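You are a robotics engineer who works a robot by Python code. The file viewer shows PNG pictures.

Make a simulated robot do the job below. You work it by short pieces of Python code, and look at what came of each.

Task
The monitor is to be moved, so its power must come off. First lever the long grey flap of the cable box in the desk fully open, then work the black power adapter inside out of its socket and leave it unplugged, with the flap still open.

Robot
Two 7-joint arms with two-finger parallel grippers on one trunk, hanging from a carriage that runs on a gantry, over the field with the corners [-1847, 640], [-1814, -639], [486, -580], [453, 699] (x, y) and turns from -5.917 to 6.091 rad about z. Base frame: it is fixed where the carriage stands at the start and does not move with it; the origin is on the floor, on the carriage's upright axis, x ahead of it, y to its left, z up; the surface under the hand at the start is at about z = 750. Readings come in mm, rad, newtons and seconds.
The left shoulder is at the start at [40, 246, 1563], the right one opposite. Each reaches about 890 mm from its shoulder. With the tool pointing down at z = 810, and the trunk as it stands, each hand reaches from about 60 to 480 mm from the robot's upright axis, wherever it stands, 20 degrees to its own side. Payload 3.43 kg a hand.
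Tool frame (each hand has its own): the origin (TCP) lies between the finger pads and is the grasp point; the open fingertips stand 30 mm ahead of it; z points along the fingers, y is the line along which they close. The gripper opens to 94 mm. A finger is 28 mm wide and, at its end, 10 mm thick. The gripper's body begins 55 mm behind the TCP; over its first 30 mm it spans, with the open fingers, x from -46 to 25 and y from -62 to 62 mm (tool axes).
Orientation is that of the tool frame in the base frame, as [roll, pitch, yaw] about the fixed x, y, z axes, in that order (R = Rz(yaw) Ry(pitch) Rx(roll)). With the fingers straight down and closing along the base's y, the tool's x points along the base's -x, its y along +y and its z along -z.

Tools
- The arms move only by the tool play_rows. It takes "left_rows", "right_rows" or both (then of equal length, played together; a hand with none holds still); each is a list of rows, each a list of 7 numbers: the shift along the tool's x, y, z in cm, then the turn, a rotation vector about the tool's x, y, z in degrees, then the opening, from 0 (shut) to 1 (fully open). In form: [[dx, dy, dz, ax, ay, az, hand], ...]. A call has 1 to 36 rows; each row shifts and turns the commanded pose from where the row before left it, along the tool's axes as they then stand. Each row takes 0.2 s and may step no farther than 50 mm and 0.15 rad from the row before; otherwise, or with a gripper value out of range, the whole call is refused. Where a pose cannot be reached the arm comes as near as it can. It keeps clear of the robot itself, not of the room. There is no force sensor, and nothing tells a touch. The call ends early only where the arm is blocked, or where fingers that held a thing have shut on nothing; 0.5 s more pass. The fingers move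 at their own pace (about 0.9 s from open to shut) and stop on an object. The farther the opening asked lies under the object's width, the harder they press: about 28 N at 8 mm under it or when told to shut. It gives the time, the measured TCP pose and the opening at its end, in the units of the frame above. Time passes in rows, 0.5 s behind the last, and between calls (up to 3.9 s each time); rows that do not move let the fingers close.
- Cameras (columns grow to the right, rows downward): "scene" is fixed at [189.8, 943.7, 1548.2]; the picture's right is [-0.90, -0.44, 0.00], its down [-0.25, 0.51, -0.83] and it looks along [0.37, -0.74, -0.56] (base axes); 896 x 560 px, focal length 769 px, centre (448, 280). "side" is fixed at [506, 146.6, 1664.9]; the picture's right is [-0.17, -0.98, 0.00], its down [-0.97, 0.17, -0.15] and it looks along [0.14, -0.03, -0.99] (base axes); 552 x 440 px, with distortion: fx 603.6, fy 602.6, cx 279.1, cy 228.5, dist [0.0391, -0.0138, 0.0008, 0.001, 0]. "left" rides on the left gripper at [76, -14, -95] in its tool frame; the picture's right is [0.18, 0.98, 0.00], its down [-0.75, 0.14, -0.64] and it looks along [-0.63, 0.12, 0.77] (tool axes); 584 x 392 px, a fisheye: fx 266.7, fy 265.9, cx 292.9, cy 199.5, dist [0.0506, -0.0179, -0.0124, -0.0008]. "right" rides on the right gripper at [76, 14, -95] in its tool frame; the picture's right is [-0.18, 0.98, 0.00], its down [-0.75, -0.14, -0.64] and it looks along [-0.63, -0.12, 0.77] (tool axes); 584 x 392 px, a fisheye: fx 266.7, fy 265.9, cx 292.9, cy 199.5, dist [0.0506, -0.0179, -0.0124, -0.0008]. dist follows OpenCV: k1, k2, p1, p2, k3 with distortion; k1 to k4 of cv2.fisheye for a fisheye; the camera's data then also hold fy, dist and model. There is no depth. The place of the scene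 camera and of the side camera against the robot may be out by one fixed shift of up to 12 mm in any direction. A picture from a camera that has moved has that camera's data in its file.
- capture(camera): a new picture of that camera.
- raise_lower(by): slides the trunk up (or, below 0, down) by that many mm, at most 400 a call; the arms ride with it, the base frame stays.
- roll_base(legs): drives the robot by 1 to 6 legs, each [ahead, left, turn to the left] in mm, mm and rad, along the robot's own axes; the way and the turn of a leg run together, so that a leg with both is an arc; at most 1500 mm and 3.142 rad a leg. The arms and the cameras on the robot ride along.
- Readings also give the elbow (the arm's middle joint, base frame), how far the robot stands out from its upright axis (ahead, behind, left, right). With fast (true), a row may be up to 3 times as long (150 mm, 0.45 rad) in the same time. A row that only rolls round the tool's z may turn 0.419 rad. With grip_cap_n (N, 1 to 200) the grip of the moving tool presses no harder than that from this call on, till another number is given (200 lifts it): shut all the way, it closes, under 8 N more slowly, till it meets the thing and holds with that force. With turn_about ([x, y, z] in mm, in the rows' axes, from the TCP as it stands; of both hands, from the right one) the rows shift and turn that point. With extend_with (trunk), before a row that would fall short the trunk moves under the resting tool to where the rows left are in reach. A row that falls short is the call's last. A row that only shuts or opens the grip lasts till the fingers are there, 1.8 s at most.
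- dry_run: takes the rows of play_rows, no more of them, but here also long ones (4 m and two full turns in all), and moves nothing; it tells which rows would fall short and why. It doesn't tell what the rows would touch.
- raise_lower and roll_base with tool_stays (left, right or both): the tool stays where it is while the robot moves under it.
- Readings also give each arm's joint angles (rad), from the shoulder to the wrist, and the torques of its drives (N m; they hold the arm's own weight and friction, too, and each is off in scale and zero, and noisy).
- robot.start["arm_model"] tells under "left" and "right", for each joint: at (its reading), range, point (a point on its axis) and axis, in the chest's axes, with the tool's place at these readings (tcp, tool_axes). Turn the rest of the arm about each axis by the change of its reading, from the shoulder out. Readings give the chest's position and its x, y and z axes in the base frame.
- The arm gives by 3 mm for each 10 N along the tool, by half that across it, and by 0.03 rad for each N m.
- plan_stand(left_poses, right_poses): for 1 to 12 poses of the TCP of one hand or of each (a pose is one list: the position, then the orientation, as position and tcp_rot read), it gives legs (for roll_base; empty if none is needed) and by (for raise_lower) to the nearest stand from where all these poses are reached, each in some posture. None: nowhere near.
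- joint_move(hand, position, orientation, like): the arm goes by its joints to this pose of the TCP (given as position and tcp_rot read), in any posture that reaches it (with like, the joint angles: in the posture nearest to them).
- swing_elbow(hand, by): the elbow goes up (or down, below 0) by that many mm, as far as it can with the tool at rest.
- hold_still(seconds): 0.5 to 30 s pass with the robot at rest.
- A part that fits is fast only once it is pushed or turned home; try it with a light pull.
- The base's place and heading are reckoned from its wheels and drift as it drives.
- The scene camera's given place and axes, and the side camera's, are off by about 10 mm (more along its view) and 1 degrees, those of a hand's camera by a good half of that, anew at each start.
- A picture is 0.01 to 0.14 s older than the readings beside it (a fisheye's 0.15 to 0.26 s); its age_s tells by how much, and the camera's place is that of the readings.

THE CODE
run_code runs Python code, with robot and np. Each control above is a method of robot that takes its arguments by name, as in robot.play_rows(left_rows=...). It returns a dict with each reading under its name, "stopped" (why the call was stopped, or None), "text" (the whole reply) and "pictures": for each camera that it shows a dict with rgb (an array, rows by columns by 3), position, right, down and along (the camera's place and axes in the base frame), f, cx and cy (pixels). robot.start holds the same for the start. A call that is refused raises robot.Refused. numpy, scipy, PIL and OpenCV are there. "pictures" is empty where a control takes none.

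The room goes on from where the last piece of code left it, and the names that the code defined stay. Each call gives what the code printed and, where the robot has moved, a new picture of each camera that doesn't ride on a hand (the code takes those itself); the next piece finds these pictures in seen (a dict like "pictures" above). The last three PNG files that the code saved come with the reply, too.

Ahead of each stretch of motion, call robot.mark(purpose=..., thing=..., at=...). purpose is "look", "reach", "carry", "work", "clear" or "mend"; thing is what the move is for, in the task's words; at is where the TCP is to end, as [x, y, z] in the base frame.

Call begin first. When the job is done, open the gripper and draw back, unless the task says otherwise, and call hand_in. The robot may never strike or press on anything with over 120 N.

Request:
begin()

```text
The code runs in /workdir/runs/start0.
clock: 0.0
left_position: [448.7, 387.7, 1071.6]
left_tcp_rot: [3.142, -0.001, -3.141]
left_gripper_width: 93.7
left_joint angles: [0.11, 0.08, 0.237, 1.614, 0.304, -1.747, -0.545]
left_joint torques: [12.86, 3.8, -0.82, 7.56, -0.02, -0.07, 0.17]
left_elbow: [108.2, 281.4, 1234.2]
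right_position: [516.9, -142.4, 1073.4]
right_tcp_rot: [-3.141, 0.001, -3.141]
right_gripper_width: 94.0
right_joint angles: [1.007, 0.379, -1.311, 1.166, -1.377, -0.485, 2.241]
right_joint torques: [25.28, 0.39, 6.45, 1.81, -0.06, 0.03, -0.02]
right_elbow: [318.4, -345.0, 1395.9]
trunk travel left (down, up): [-716.0, 65.0]
robot x, y, heading: [0.7, -4.0, 0.001]
stands out: [602.0, 94.0, 451.0, 423.0]
chest position: [1.0, 0.2, 1563.2]
chest axes: [[1.0, 0.0, 0.0], [0.0, 1.0, 0.0], [0.0, 0.0, 1.0]]
at 0 s; pictures: scene, side
```

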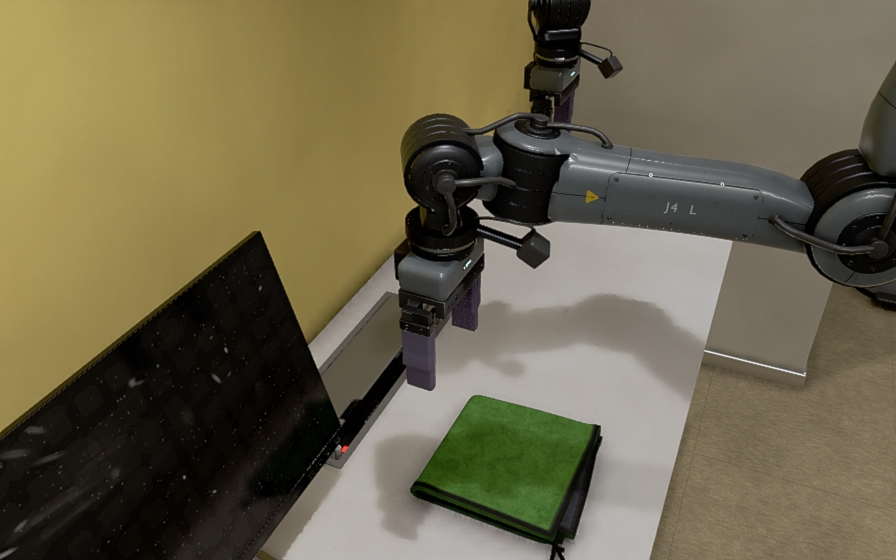

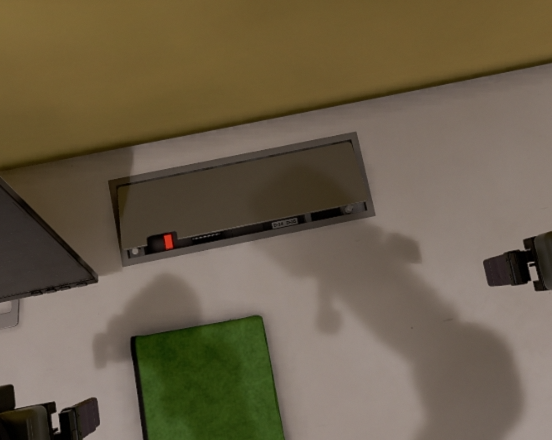

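```python
import numpy as np, cv2, json
from PIL import Image
print(robot.start.keys())
print(robot.start['arm_model'])
P={}
for c in ['scene','side','left','right']:
    r=robot.capture(camera=c)
    P[c]=r['pictures'][c]
    print(c,{k:v for k,v in P[c].items() if k!='rgb'})
def save(name,im,box=None,s=1):
    if box: im=im[box[1]:box[3],box[0]:box[2]]
    im=cv2.resize(im,None,fx=s,fy=s,interpolation=cv2.INTER_CUBIC)
    Image.fromarray(im).save(name)
save('a.png',P['side']['rgb'],(90,110,400,290),4)
save('b.png',P['left']['rgb'],None,2)
save('c.png',P['right']['rgb'],None,2)
```

```text
dict_keys(['stopped', 'text', 'clock', 'left_position', 'left_tcp_rot', 'left_gripper_width', 'left_joint angles', 'left_joint torques', 'left_elbow', 'right_position', 'right_tcp_rot', 'right_gripper_width', 'right_joint angles', 'right_joint torques', 'right_elbow', 'trunk travel left (down, up)', 'robot x, y, heading', 'stands out', 'chest position', 'chest axes', 'pictures', 'arm_model'])
{'left': {'at': [0.10926, 0.08081, 0.23719, 1.61408, 0.30316, -1.74725, -0.54367], 'range': [[-1.15192, 2.96706], [-0.40143, 2.56563], [-2.56563, 2.56563], [0.03491, 2.51327], [-1.46608, 1.46608], [-2.00713, 2.00713], [-3.00197, 3.00197]], 'point': [[40.0, 173.2, 0.0], [40.0, 246.2, 0.0], [51.0, 254.4, -100.7], [107.0, 280.9, -331.8], [383.0, 348.9, -315.1], [448.8, 388.7, -301.4], [448.8, 388.7, -356.4]], 'axis': [[0.0, -1.0, 0.0], [0.994, 0.0, 0.1091], [-0.1087, -0.0808, 0.9908], [0.2421, -0.9688, -0.0524], [-0.1503, -0.0908, 0.9845], [0.5173, -0.8558, 0.0], [0.0, 0.0, 1.0]], 'slides': [False, False, False, False, False, False, False], 'tcp': [448.8, 388.7, -491.4], 'tool_axes': [[-1.0, 0.0, 0.0], [0.0, 1.0, 0.0], [0.0, 0.0, -1.0]]}, 'right': {'at': [1.00775, 0.37804, -1.30987, 1.16623, -1.37794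, -0.48573, 2.24153], 'range': [[-1.15192, 2.96706], [-0.40143, 2.56563], [-2.56563, 2.56563], [0.03491, 2.51327], [-1.46608, 1.46608], [-2.00713, 2.00713], [-3.00197, 3.00197]], 'point': [[40.0, -173.2, 0.0], [40.0, -246.2, 0.0], [119.9, -283.7, -50.4], [320.0, -343.2, -167.2], [539.0, -172.3, -229.8], [516.3, -143.7, -298.9], [516.3, -143.7, -353.9]], 'axis': [[0.0, -1.0, 0.0], [-0.5338, 0.0, -0.8456], [0.7859, -0.3691, -0.4961], [0.4352, -0.2397, 0.8678], [0.5496, -0.6927, -0.467], [0.7833, 0.6216, -0.0002], [-0.0003, -0.0001, -1.0]], 'slides': [False, False, False, False, False, False, False], 'tcp': [516.3, -143.7, -488.9], 'tool_axes': [[-1.0, 0.0, 0.0003], [0.0, 1.0, -0.0001], [-0.0003, -0.0001, -1.0]]}}
scene {'position': array([ 189.8,  943.7, 1548.2]), 'right': array([-0.8966, -0.4429,  0.    ]), 'down': array([-0.2501,  0.5062, -0.8253]), 'along': array([ 0.3655, -0.74  , -0.5646]), 'f': 769.3, 'cx': 448.0, 'cy': 280.0, 'age_s': 0.026}
side {'position': array([ 506. ,  146.6, 1664.9]), 'right': array([-0.1748, -0.9846,  0.    ]), 'down': array([-0.9741,  0.173 , -0.1455]), 'along': array([ 0.1432, -0.0254, -0.9894]), 'f': 603.6, 'cx': 279.1, 'cy': 228.5, 'fy': 602.6, 'dist': array([ 0.0391, -0.0138,  0.0008,  0.001 ,  0.    ]), 'model': 'radial', 'age_s': 0.037}
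left {'position': array([ 371.5,  373.2, 1166.8]), 'right': array([-1.843e-01,  9.829e-01, -4.000e-04]), 'down': array([0.754 , 0.1416, 0.6414]), 'along': array([ 0.6304,  0.1179, -0.7672]), 'f': 266.7, 'cx': 292.9, 'cy': 199.5, 'fy': 265.9, 'dist': array([ 0.0506, -0.0179, -0.0124, -0.0008]), 'model': 'fisheye', 'age_s': 0.197}
right {'position': array([ 439.9, -129.2, 1169.4]), 'right': array([ 1.834e-01,  9.830e-01, -6.000e-04]), 'down': array([ 0.7531, -0.1401,  0.6428]), 'along': array([ 0.6318, -0.1183, -0.7661]), 'f': 266.7, 'cx': 292.9, 'cy': 199.5, 'fy': 265.9, 'dist': array([ 0.0506, -0.0179, -0.0124, -0.0008]), 'model': 'fisheye', 'age_s': 0.182}
at 0 s; pictures: a.png, b.png, c.png
```

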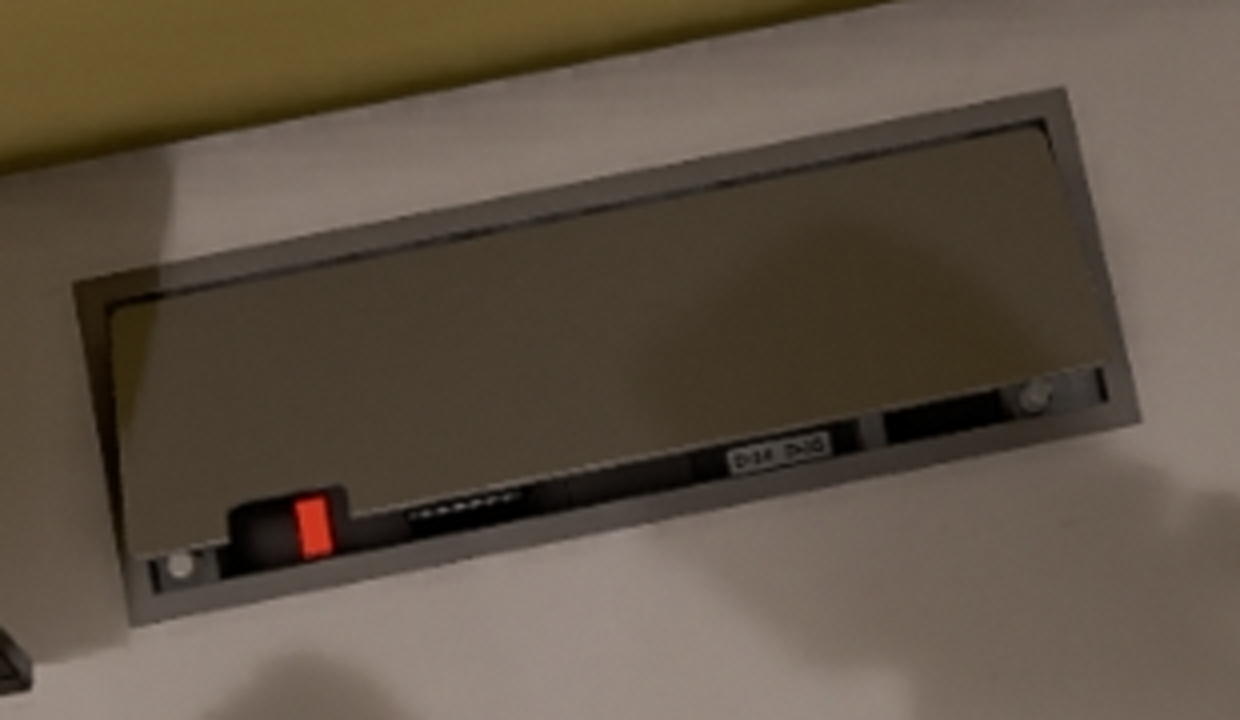

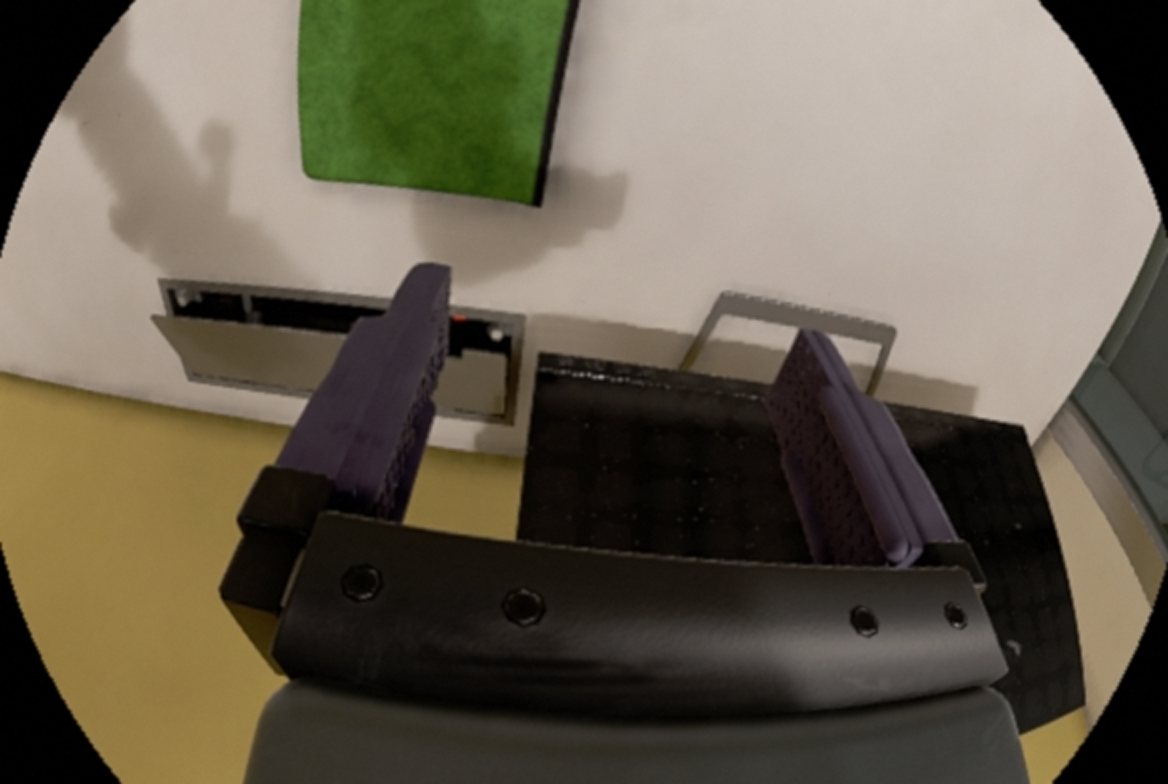

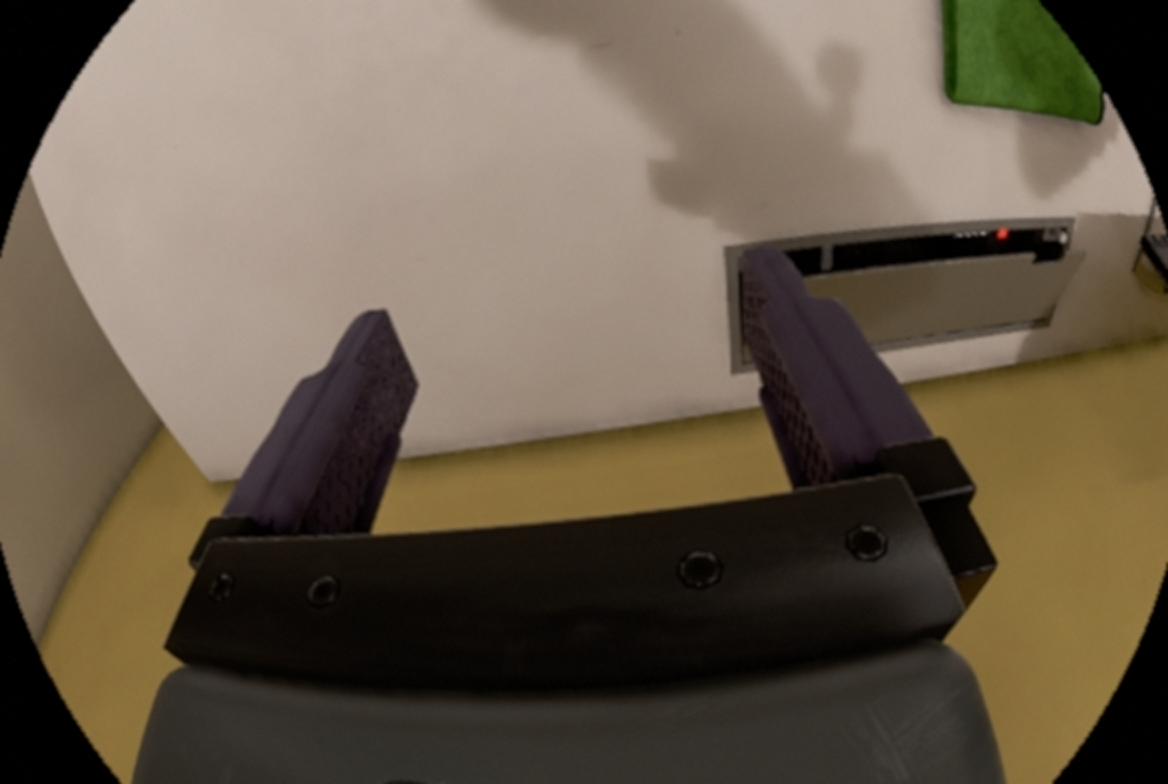

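```python
def gam(im,g=0.6): return (255*(im/255.)**g).astype(np.uint8)
save('a.png',gam(P['scene']['rgb']),(290,270,450,490),5)
save('b.png',gam(P['left']['rgb']),(60,120,290,240),6)
save('c.png',gam(P['right']['rgb']),(350,90,560,200),6)
```

```text
at 0 s; pictures: a.png, b.png, c.png
```

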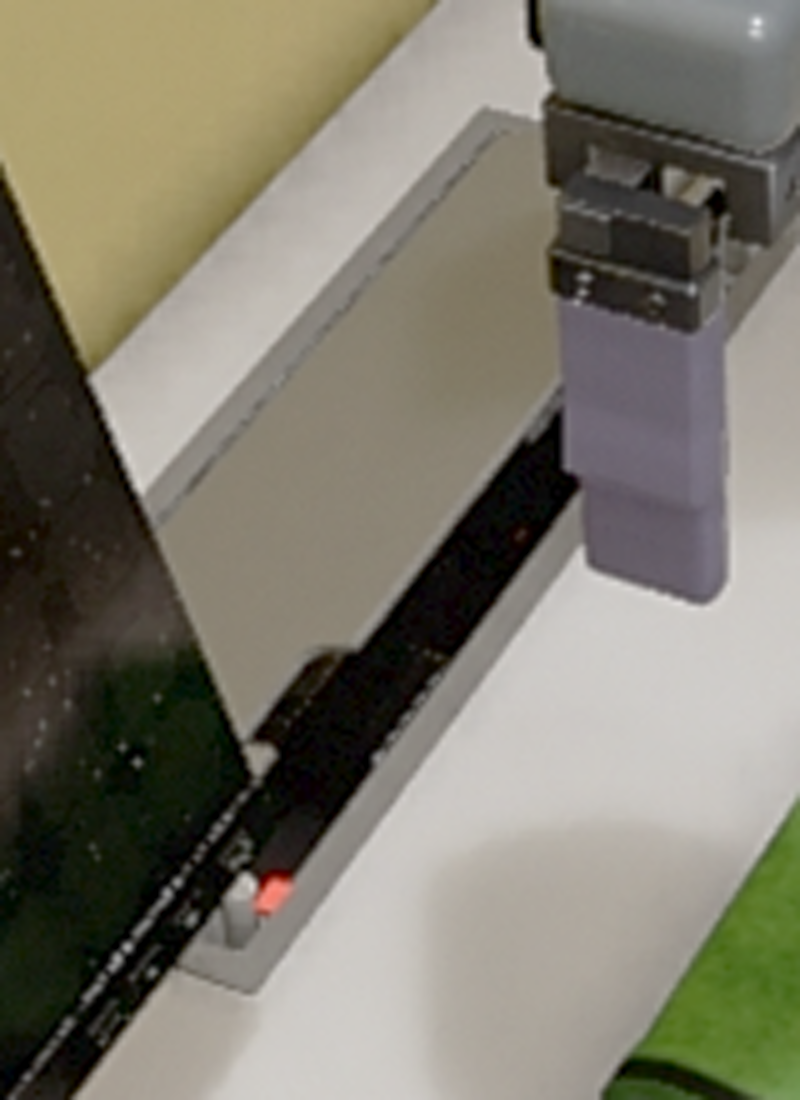

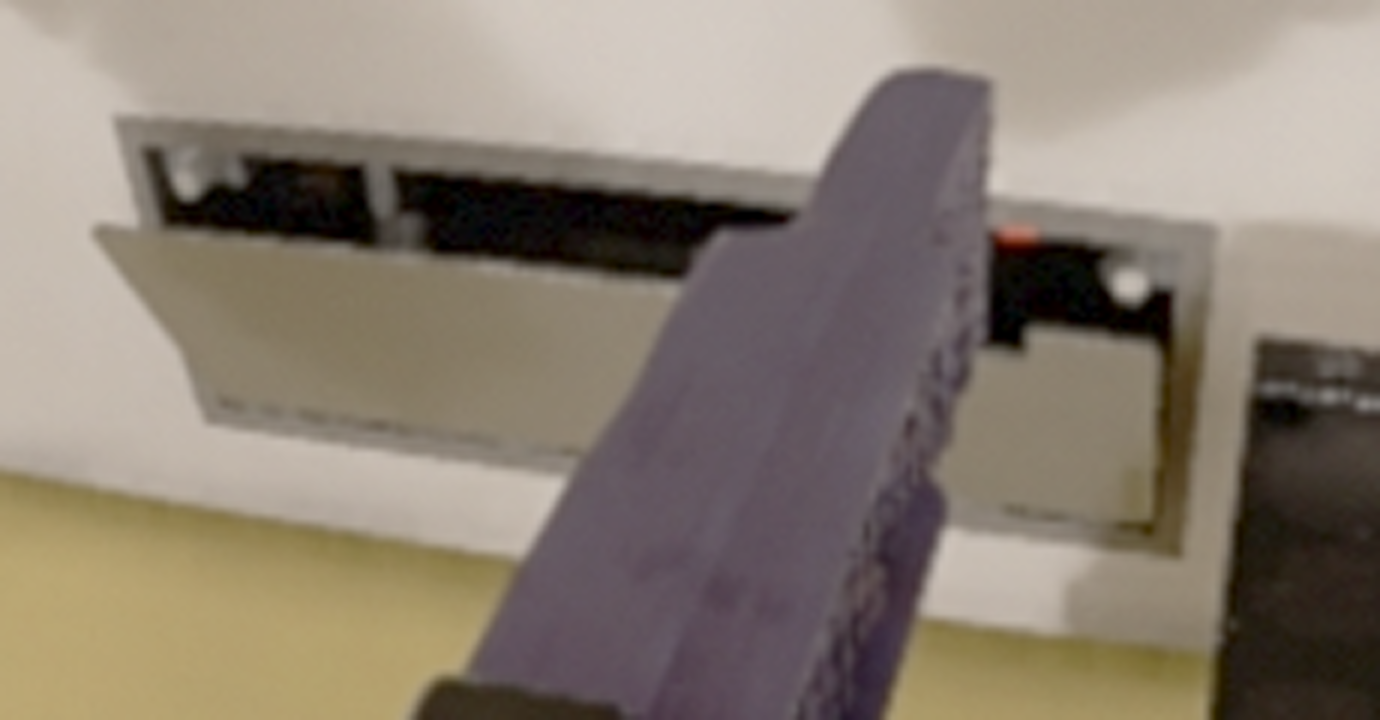

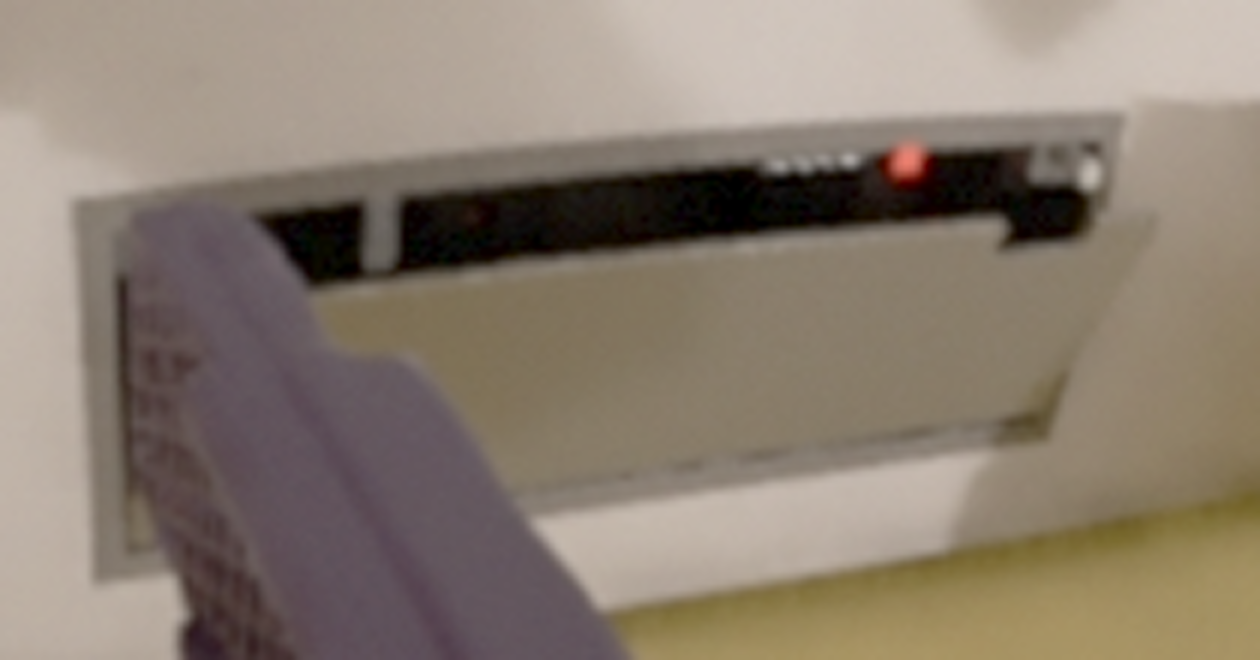

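```python
from scipy.spatial.transform import Rotation as Rot
from scipy.optimize import least_squares
np.set_printoptions(precision=1,suppress=True,linewidth=150)
def KK(p): return np.array([[p['f'],0,p['cx']],[0,p.get('fy',p['f']),p['cy']],[0,0,1.]])
def ray(p,uv):
    uv=np.array(uv,float).reshape(1,1,2); m=p.get('model')
    if m=='fisheye': n=cv2.fisheye.undistortPoints(uv,KK(p),np.array(p['dist'],float))[0,0]
    elif m=='radial': n=cv2.undistortPoints(uv,KK(p),np.array(p['dist'],float))[0,0]
    else: n=(uv[0,0]-[p['cx'],p['cy']])/p['f']
    d=n[0]*p['right']+n[1]*p['down']+p['along']
    return np.array(p['position'],float),d/np.linalg.norm(d)
def proj(p,X):
    X=np.atleast_2d(X).astype(float)-p['position']
    c=np.stack([X@p['right'],X@p['down'],X@p['along']],1); m=p.get('model')
    if m=='fisheye': return cv2.fisheye.projectPoints(c.reshape(-1,1,3),np.zeros(3),np.zeros(3),KK(p),np.array(p['dist'],float))[0].reshape(-1,2)
    return cv2.projectPoints(c,np.zeros(3),np.zeros(3),KK(p),np.array(p['dist'],float) if m else None)[0].reshape(-1,2)
def onz(p,uv,z):
    o,d=ray(p,uv); return o+d*(z-o[2])/d[2]
def tri(obs):
    A=np.zeros((3,3));b=np.zeros(3);rs=[ray(p,uv) for p,uv in obs]
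    for o,d in rs:
        M=np.eye(3)-np.outer(d,d);A+=M;b+=M@o
    X=np.linalg.solve(A,b)
    return X,[round(float(np.linalg.norm(np.cross(X-o,d))),1) for o,d in rs]
def un(uv,box,s): return ((uv[0]+.5)/s-.5+box[0],(uv[1]+.5)/s-.5+box[1])
sd=lambda *uv:(P['side'],un(uv,(90,110),4))
sc=lambda *uv:(P['scene'],un(uv,(290,270),5))
lf=lambda *uv:(P['left'],un(uv,(60,120),6))
rt=lambda *uv:(P['right'],un(uv,(350,90),6))
pts={'frame near left':[sd(131,627),sc(253,995),lf(1218,228),rt(1127,113)],
'frame near right':[sd(1142,421),lf(113,116),rt(72,200)],
'frame far right':[sd(1066,87),sc(484,107),lf(207,421),rt(94,583)],
'frame far left':[sd(73,283),lf(1180,556),rt(1048,438)],
'flap near right':[sd(1102,364),lf(93,230)],
'flap near left':[sd(130,557),lf(1162,340),rt(1157,213)],
'notch r':[sd(352,516),sc(356,652),rt(1005,217)],
'notch l':[sd(228,542),sc(275,745),lf(1028,326)],
'flap far left':[sd(108,305),lf(1152,527)],
'red':[sd(314,527),rt(907,163)],
'pin L':[sd(180,565),sc(243,882),lf(1130,286),rt(1090,173)],
'pin R':[sd(1035,395),lf(188,183)],
}
for k,o in pts.items():
    print(k,*tri(o),[onz(p,uv,750)[:2] for p,uv in o])
```

```text
frame near left [631.4 365.6 746.4] [8.4, 6.9, 2.7, 4.8] [array([622.8, 367. ]), array([637.2, 367.3]), array([626.3, 364.8]), array([633.2, 357.8])]
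frame near right [638.2 -37.8 742.1] [10.9, 3.2, 8.6] [array([633.5, -25.7]), array([633.9, -34.5]), array([638.5, -46.9])]
frame far right [783.6 -34.1 740.5] [14.5, 12.8, 6.3, 9.1] [array([769. , -22.6]), array([790.4, -21.9]), array([771.2, -30.4]), array([779.4, -44.5])]
frame far left [767.5 367.2 746.6] [8.7, 0.7, 8.9] [array([758.9, 370.7]), array([763.4, 366.9]), array([773.6, 360.6])]
flap near right [648.   -7.1 800.9] [1.9, 1.9] [array([658.1, -15. ]), array([684.6, -61.1])]
flap near left [650.4 353.9 780.3] [6.4, 1.2, 7.1] [array([649.3, 363.8]), array([670.8, 352. ]), array([674.5, 390.2])]
notch r [653.6 271.8 783.8] [8.9, 7.1, 4.2] [array([650.1, 278.4]), array([682.7, 240.5]), array([673.6, 301.4])]
notch l [647.2 318.1 792. ] [5.2, 9.4, 5.0] [array([648.5, 326.4]), array([683.2, 284.3]), array([672.9, 308.6])]
flap far left [746.  356.6 756.3] [0.6, 0.6] [array([748. , 358.6]), array([751.4, 355.8])]
red [666.4 297.  699. ] [10.9, 10.9] [array([648.5, 293.3]), array([651. , 247.3])]
pin L [650.3 340.9 756.5] [9.0, 6.8, 2.3, 5.5] [array([643. , 345.5]), array([662.2, 333.7]), array([652., 340.]), array([657.2, 343.2])]
pin R [646.   14.8 770.9] [1.7, 1.7] [array([650.7,  12.7]), array([658.9,  -5. ])]
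at 0 s; pictures: none, as the robot has not moved
```

```python
for c in P: P[c]['cam']=c
CAMS=['scene','side','left','right']
def corr(p,e):
    B=np.stack([p['right'],p['down'],p['along']],1)
    B2=B@Rot.from_rotvec(e[3:]).as_matrix()
    q=dict(p);q['position']=p['position']+B@e[:3];q['right'],q['down'],q['along']=B2.T
    return q
def BA(pts,extra=None,sig=0.6):
    names=list(pts);X0=np.array([tri(pts[k])[0] for k in names])
    def res(v):
        E={c:v[6*i:6*i+6]*[1,1,1,.01,.01,.01] for i,c in enumerate(CAMS)}
        X=dict(zip(names,v[24:].reshape(-1,3)));r=[];cache={}
        for k in names:
            for p,uv in pts[k]:
                if id(p) not in cache: cache[id(p)]=corr(p,E[p['cam']])
                r+=list((proj(cache[id(p)],X[k])[0]-uv)/sig)
        for c in CAMS:
            s=[9,9,12,.012,.012,.012] if c in('scene','side') else [3.5,3.5,4.5,.007,.007,.007]
            r+=list(E[c]/s)
        if extra: r+=list(extra(X))
        return np.array(r)
    s=least_squares(res,np.r_[np.zeros(24),X0.ravel()],loss='soft_l1',f_scale=2)
    v=s.x
    E={c:v[6*i:6*i+6]*[1,1,1,.01,.01,.01] for i,c in enumerate(CAMS)}
    X=dict(zip(names,v[24:].reshape(-1,3)))
    for k in names: print(k,X[k],[np.round(np.linalg.norm(proj(corr(p,E[p['cam']]),X[k])[0]-uv),1).item() for p,uv in pts[k]])
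    for c in CAMS: print(c,E[c][:3],np.degrees(E[c][3:]))
    return E,X
def ex(X):
    zs=np.array([X[k][2] for k in X if k.startswith('frame')])
    return list((zs-zs.mean())/.5)+[(zs.mean()-752)/6]
E,X=BA(pts,ex)
S=corr(P['side'],E['side'])
print('wall/desk edge',onz(S,(0,169),750),onz(S,(551,62),750))
print('green',[onz(S,u,775) for u in [(131,337),(262,315),(284,439)]])
print('monitor', tri([(S,(98,280)),(corr(P['scene'],E['scene']),(341,428)),(corr(P['left'],E['left']),(269,178))]))
print('monitor top', tri([(S,(-60,120)),(corr(P['scene'],E['scene']),(260,232))]))
```

```text
frame near left [627.1 358.9 749.9] [0.2, 0.2, 0.4, 0.3]
frame near right [635.8 -42.2 749.8] [0.3, 0.2, 0.4]
frame far right [774.9 -39.3 749.8] [0.2, 0.3, 0.1, 0.0]
frame far left [765.6 361.6 749.9] [0.1, 0.3, 0.3]
flap near right [653.4 -22.5 794.8] [0.0, 0.0]
flap near left [648.1 347.7 784.7] [0.3, 0.3, 0.3]
notch r [647.6 263.9 787.8] [0.5, 0.1, 0.6]
notch l [646.2 309.4 791.1] [0.1, 0.4, 0.6]
flap far left [754.9 349.8 748.4] [0.0, 0.0]
red [661.6 289.5 706.7] [1.1, 2.1]
pin L [645.3 334.1 761.3] [0.2, 0.5, 0.6, 0.5]
pin R [651.5  -0.3 764. ] [0.0, 0.0]
scene [  0.2   2.6 -10. ] [0.2 0.9 0.7]
side [  2.9   2.6 -17.5] [0.5 0.6 0.3]
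left [-4.   0.3 -0.7] [-0.  -0.2 -0.1]
right [ 3.3 -0.8  1.2] [ 0.3  0.2 -0.4]
wall/desk edge [813.5 524.3 750. ] [ 832.1 -372.9  750. ]
green [array([517.9, 355. , 775. ]), array([514.3, 159.9, 775. ]), array([335.5, 159.8, 775. ])]
monitor (array([603.5, 373.6, 847.2]), [3.0, 4.0, 2.0])
monitor top (array([ 704.6,  394.7, 1141.1]), [32.4, 32.4])
at 0 s; pictures: none, as the robot has not moved
```

```python
def avg(c,n=6):
    ps=[robot.capture(camera=c)['pictures'][c] for i in range(n)]
    p=dict(ps[0]);p['rgb']=np.mean([q['rgb'].astype(np.float32) for q in ps],0);p['cam']=c
    return p
A={c:avg(c,4) for c in CAMS}
save('a.png',gam(A['side']['rgb'],.4),(110,180,385,275),5)
save('b.png',gam(A['scene']['rgb'],.4),(300,320,430,480),6)
save('c.png',gam(A['scene']['rgb'],.6),None,1.5)
YAW=0.022
def Rt(pitch,yaw=YAW,roll=0):
    # pitch: lean of the fingers toward +x from straight down (deg)
    return Rot.from_euler('z',yaw)*Rot.from_euler('y',-pitch,degrees=True)*Rot.from_matrix(np.diag([-1.,1,-1]))*Rot.from_euler('z',roll,degrees=True)
def pose(p,R): return [float(v) for v in list(p)+list(R.as_euler('xyz'))]
for h in ['left','right']:
    r=robot.plan_stand(**{h+'_poses':[pose([625,80,795],Rt(35)),pose([770,80,860],Rt(35)),pose([695,190,735],Rt(0)),pose([695,190,880],Rt(0))]})
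    print(h,r['text'])
Sc=corr(P['scene'],E['scene'])
print(onz(Sc,(700,375),750),onz(Sc,(655,558),750))
print(r['clock'] if 'clock' in r else r.keys())
```

```text
left legs: [[150.0, 0.0, 0.0]]
by: -400.0
right legs: [[225.0, 150.0, 0.0]]
by: -400.0
[216.9 -45.3 750. ] [206.3 318.7 750. ]
dict_keys(['stopped', 'text', 'legs', 'by', 'pictures'])
at 0 s; pictures: scene, side, a.png, b.png, c.png
```

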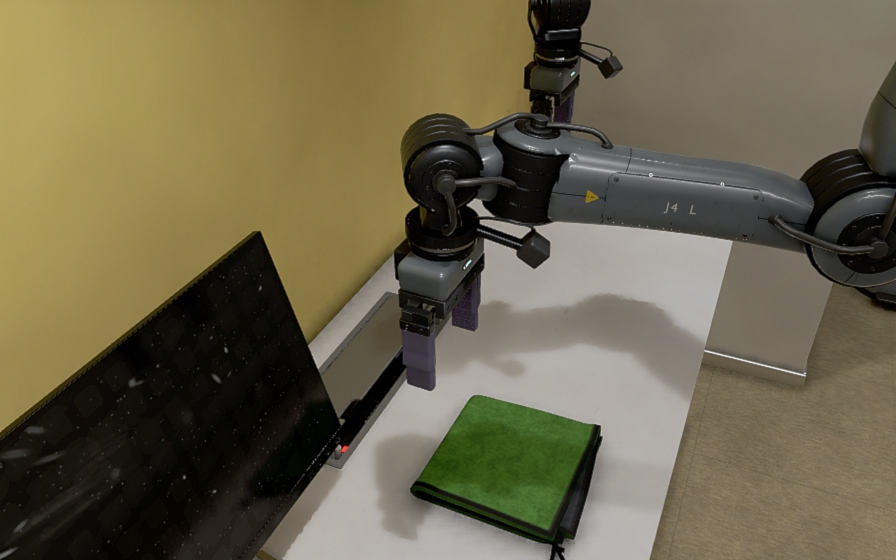

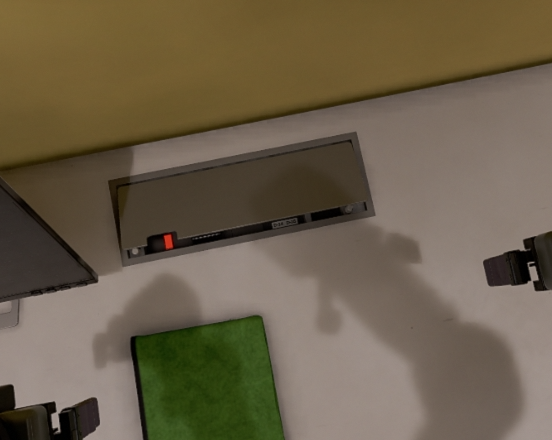

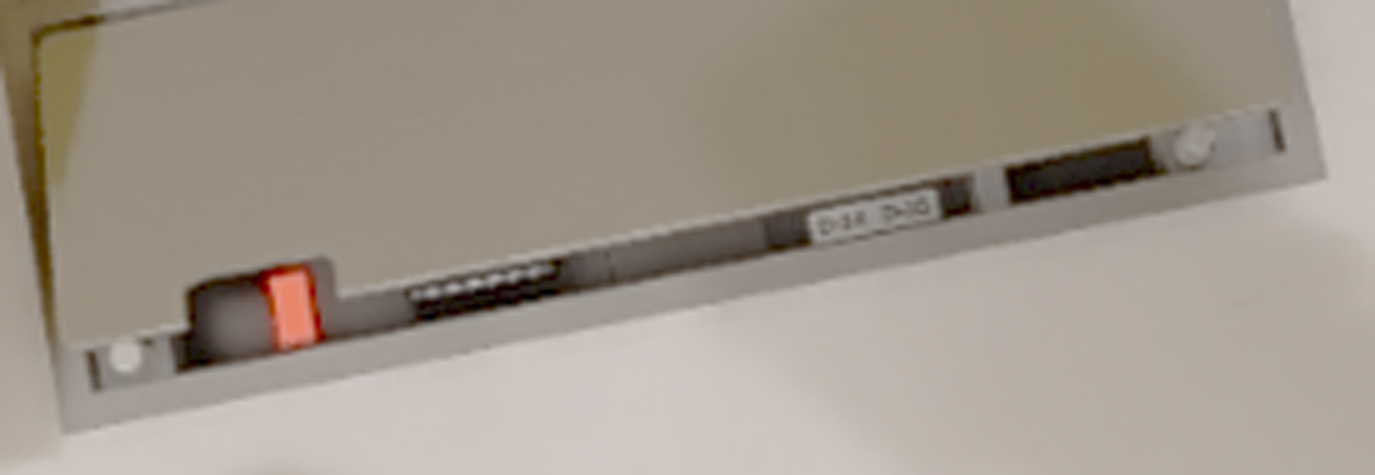

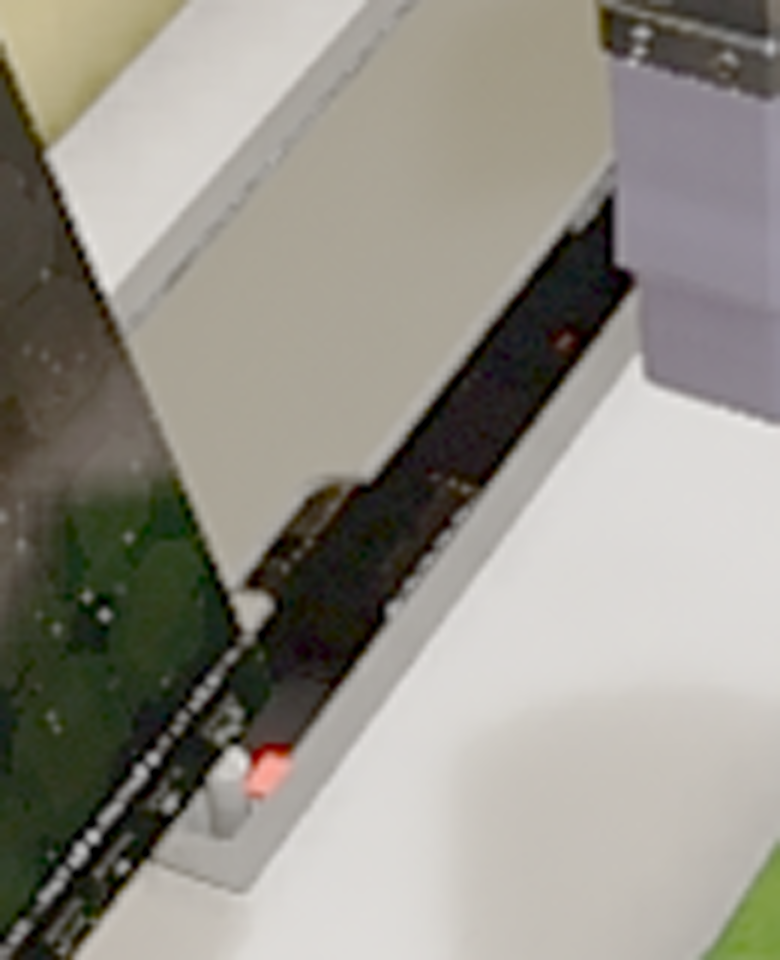

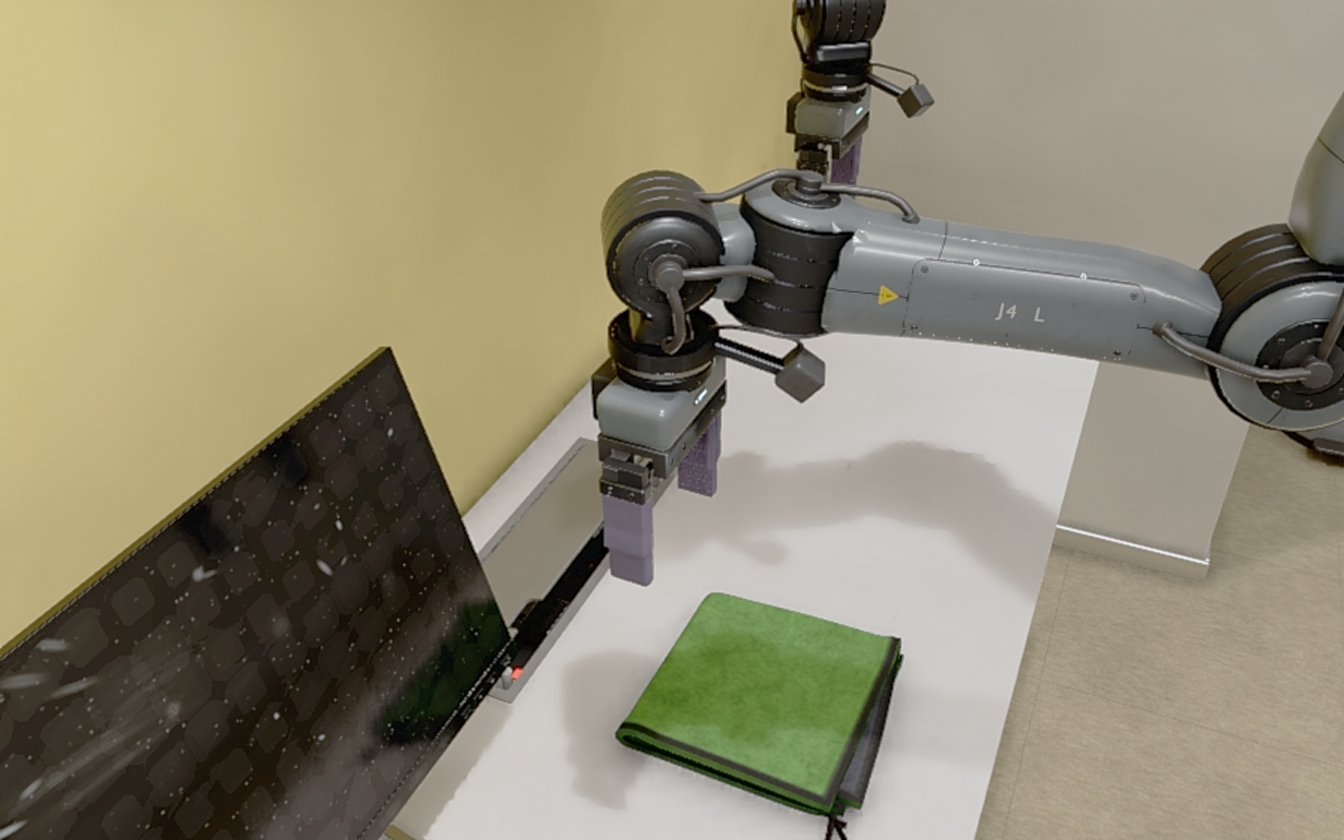

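```python
AM=robot.start['arm_model']
def fk(q,h='left',full=False):
    m=AM[h];R=np.eye(3);t=np.zeros(3);J=[]
    for i in range(7):
        p=R@np.array(m['point'][i])+t;a=R@np.array(m['axis'][i]);a/=np.linalg.norm(a);J.append((p,a))
        D=Rot.from_rotvec(a*(q[i]-m['at'][i])).as_matrix()
        R=D@R;t=D@(t-p)+p
    out=R@np.array(m['tcp'])+t,R@np.array(m['tool_axes']).T
    return out+(J,) if full else out
def ik(p,R,st,q0,h='left'):
    Rb=Rot.from_euler('z',st[2]).as_matrix();pc=Rb.T@(np.array(p)-[st[0],st[1],1563+st[3]]);Rc=Rb.T@R.as_matrix()
    rg=np.array(AM[h]['range'])
    def f(q):
        a,b=fk(q,h);return np.r_[a-pc,200*Rot.from_matrix(b@Rc.T).as_rotvec(),1.0*(q-q0)]
    s=least_squares(f,q0,bounds=(rg[:,0],rg[:,1]));return s.x,np.linalg.norm(s.fun[:6])
np.set_printoptions(precision=2)
for st in [(40,70,-0.55,-200),(60,50,-0.5,-210),(70,50,-0.6,-200),(90,60,-0.6,-200)]:
    Rb=Rot.from_euler('z',st[2]);print(st,'L',Rb.apply([449,388,0])[:2]+st[:2],'R',Rb.apply([517,-142,0])[:2]+st[:2])
    q=np.array(AM['left']['at'])
    for p,R in [([600,130,820],Rt(35)),([630,130,793],Rt(35)),([760,130,860],Rt(35)),([680,235,830],Rt(0)),([690,235,740],Rt(0)),([690,235,720],Rt(-10)),([580,100,780],Rt(0))]:
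        q,e=ik(p,R,st,q);print('   ',p,q,round(e,1))
Lc=corr(P['left'],E['left'])
o,d=ray(Sc,(260,232));print('monitor top corner',o+d*(376-o[1])/d[1])
for z in (740,750,760,770): print(z,onz(S,un((412,295),(110,180),5),z),onz(S,un((556,270),(110,180),5),z),onz(Sc,un((388,612),(300,320),6),z),onz(Sc,un((470,505),(300,320),6),z))
```

```text
(40, 70, -0.55, -200) L [625.59 166.09] R [ 406.53 -321.29]
    [600, 130, 820] [-0.16 -0.19  0.16  1.71  0.54 -0.85 -0.19] 0.0
    [630, 130, 793] [-0.07 -0.16  0.22  1.55  0.45 -0.79 -0.13] 0.0
    [760, 130, 860] [ 0.26 -0.01  0.27  1.34  0.43 -0.95 -0.14] 0.0
    [680, 235, 830] [ 0.24  0.12  0.42  1.32  0.38 -1.59 -0.24] 0.0
    [690, 235, 740] [ 0.36  0.12  0.52  0.92  0.28 -1.28 -0.22] 0.0
    [690, 235, 720] [ 0.55  0.24  0.49  0.5   0.21 -1.26 -0.15] 0.0
    [580, 100, 780] [ 0.09 -0.03  0.1   1.41  0.47 -1.49  0.  ] 0.0
(60, 50, -0.5, -210) L [640.05 175.24] R [ 445.63 -322.48]
    [600, 130, 820] [-0.21 -0.19  0.13  1.78  0.54 -0.87 -0.23] 0.0
    [630, 130, 793] [-0.12 -0.17  0.19  1.63  0.45 -0.82 -0.16] 0.0
    [760, 130, 860] [ 0.22 -0.03  0.23  1.43  0.44 -0.99 -0.17] 0.0
    [680, 235, 830] [ 0.21  0.11  0.38  1.39  0.39 -1.63 -0.26] 0.0
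    [690, 235, 740] [ 0.31  0.09  0.48  1.03  0.3  -1.34 -0.25] 0.0
    [690, 235, 720] [ 0.47  0.18  0.46  0.69  0.26 -1.36 -0.21] 0.0
    [580, 100, 780] [ 0.04 -0.02  0.05  1.49  0.5  -1.53 -0.02] 0.0
(70, 50, -0.6, -200) L [659.66 116.71] R [ 416.52 -359.12]
    [600, 130, 820] [-0.28 -0.23  0.24  1.83  0.47 -0.84 -0.18] 0.0
    [630, 130, 793] [-0.19 -0.2   0.29  1.68  0.4  -0.79 -0.12] 0.0
    [760, 130, 860] [ 0.12 -0.03  0.34  1.52  0.4  -0.99 -0.14] 0.0
    [680, 235, 830] [ 0.11  0.09  0.53  1.48  0.34 -1.63 -0.26] 0.0
    [690, 235, 740] [ 0.21  0.08  0.62  1.13  0.26 -1.34 -0.25] 0.0
    [690, 235, 720] [ 0.34  0.18  0.59  0.84  0.24 -1.39 -0.22] 0.0
    [580, 100, 780] [-0.05 -0.04  0.16  1.57  0.48 -1.5  -0.02] 0.0
(90, 60, -0.6, -200) L [679.66 126.71] R [ 436.52 -349.12]
    [600, 130, 820] [-0.33 -0.24  0.17  1.86  0.53 -0.81 -0.19] 0.0
    [630, 130, 793] [-0.24 -0.21  0.23  1.71  0.45 -0.78 -0.12] 0.0
    [760, 130, 860] [ 0.07 -0.04  0.29  1.58  0.45 -0.99 -0.14] 0.0
    [680, 235, 830] [ 0.06  0.06  0.49  1.55  0.39 -1.64 -0.26] 0.0
    [690, 235, 740] [ 0.17  0.04  0.6   1.21  0.3  -1.36 -0.27] 0.0
    [690, 235, 720] [ 0.28  0.13  0.58  0.95  0.29 -1.42 -0.24] 0.0
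    [580, 100, 780] [-0.09 -0.04  0.1   1.61  0.53 -1.5  -0.02] 0.0
monitor top corner [ 685.94  376.   1118.27]
740 [651.93 247.65 740.  ] [651.65 201.85 740.  ] [648.29 258.8  740.  ] [648.72 217.04 740.  ]
750 [650.32 246.56 750.  ] [650.05 201.24 750.  ] [642.59 267.34 750.  ] [643.01 226.1  750.  ]
760 [648.71 245.47 760.  ] [648.44 200.63 760.  ] [636.88 275.88 760.  ] [637.3  235.15 760.  ]
770 [647.11 244.37 770.  ] [646.84 200.03 770.  ] [631.18 284.43 770.  ] [631.6  244.21 770.  ]
at 0 s; pictures: none, as the robot has not moved
```

```python
th=-0.56
M=np.array([[np.sin(th),-(1-np.cos(th))],[1-np.cos(th),np.sin(th)]])/th
v=np.linalg.solve(M,[45,35]);print(v)
robot.mark(purpose='reach',thing='long grey flap of the cable box',at=[631,125,862])
r=robot.roll_base(legs=[[float(v[0]),float(v[1]),th]]);print(r['text'])
def cap(c):
    p=robot.capture(camera=c)['pictures'][c];p['cam']=c;return p
L1=cap('left');R1=cap('right')
if not r['stopped'] and abs(r['left_position'][0]-631)<30 and abs(r['left_position'][1]-125)<40:
    r=robot.raise_lower(by=-205);print(r['text'])
    L2=cap('left');save('b.png',gam(L2['rgb']),None,2)
save('a.png',gam(L1['rgb']),None,2)
```

```text
[34.02 46.68]
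clock: 2.1
left_position: [630.5, 130.8, 1071.7]
left_tcp_rot: [3.141, 0.001, 2.589]
left_gripper_width: 93.7
left_joint angles: [0.11, 0.08, 0.237, 1.614, 0.304, -1.747, -0.543]
left_joint torques: [12.58, 3.21, -0.57, 7.78, -0.01, -0.01, 0.14]
left_elbow: [282.7, 219.2, 1232.2]
right_position: [408.9, -358.5, 1074.7]
right_tcp_rot: [-3.141, 0.001, 2.589]
right_gripper_width: 94.0
right_joint angles: [1.007, 0.379, -1.309, 1.166, -1.377, -0.485, 2.241]
right_joint torques: [25.77, -0.14, 6.22, 1.2, -0.12, 0.13, -0.01]
right_elbow: [138.2, -424.7, 1396.2]
trunk travel left (down, up): [-716.0, 65.0]
robot x, y, heading: [40.1, 33.3, -0.557]
stands out: [602.0, 94.0, 451.0, 423.0]
chest position: [46.3, 35.7, 1563.0]
chest axes: [[0.851, -0.5252, 0.0], [0.5252, 0.851, -0.0001], [0.0, 0.0001, 1.0]]
clock: 5.2
left_position: [631.5, 130.5, 868.5]
left_tcp_rot: [3.141, 0.001, 2.589]
left_gripper_width: 93.7
left_joint angles: [0.108, 0.082, 0.237, 1.614, 0.304, -1.747, -0.543]
left_joint torques: [12.97, 2.99, -0.68, 7.25, -0.09, 0.0, 0.11]
left_elbow: [284.0, 219.1, 1024.6]
right_position: [409.9, -359.0, 869.8]
right_tcp_rot: [-3.141, 0.001, 2.589]
right_gripper_width: 94.0
right_joint angles: [1.007, 0.379, -1.309, 1.164, -1.377, -0.485, 2.239]
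right_joint torques: [24.59, 0.03, 6.03, 1.76, -0.06, 0.05, -0.07]
right_elbow: [136.4, -424.1, 1193.1]
trunk travel left (down, up): [-511.0, 270.0]
robot x, y, heading: [40.3, 33.3, -0.557]
stands out: [603.0, 94.0, 451.0, 423.0]
chest position: [45.0, 34.8, 1359.9]
chest axes: [[0.8507, -0.5256, 0.0], [0.5256, 0.8507, 0.0], [0.0, 0.0, 1.0]]
at 5 s; pictures: scene, side, b.png, a.png
```

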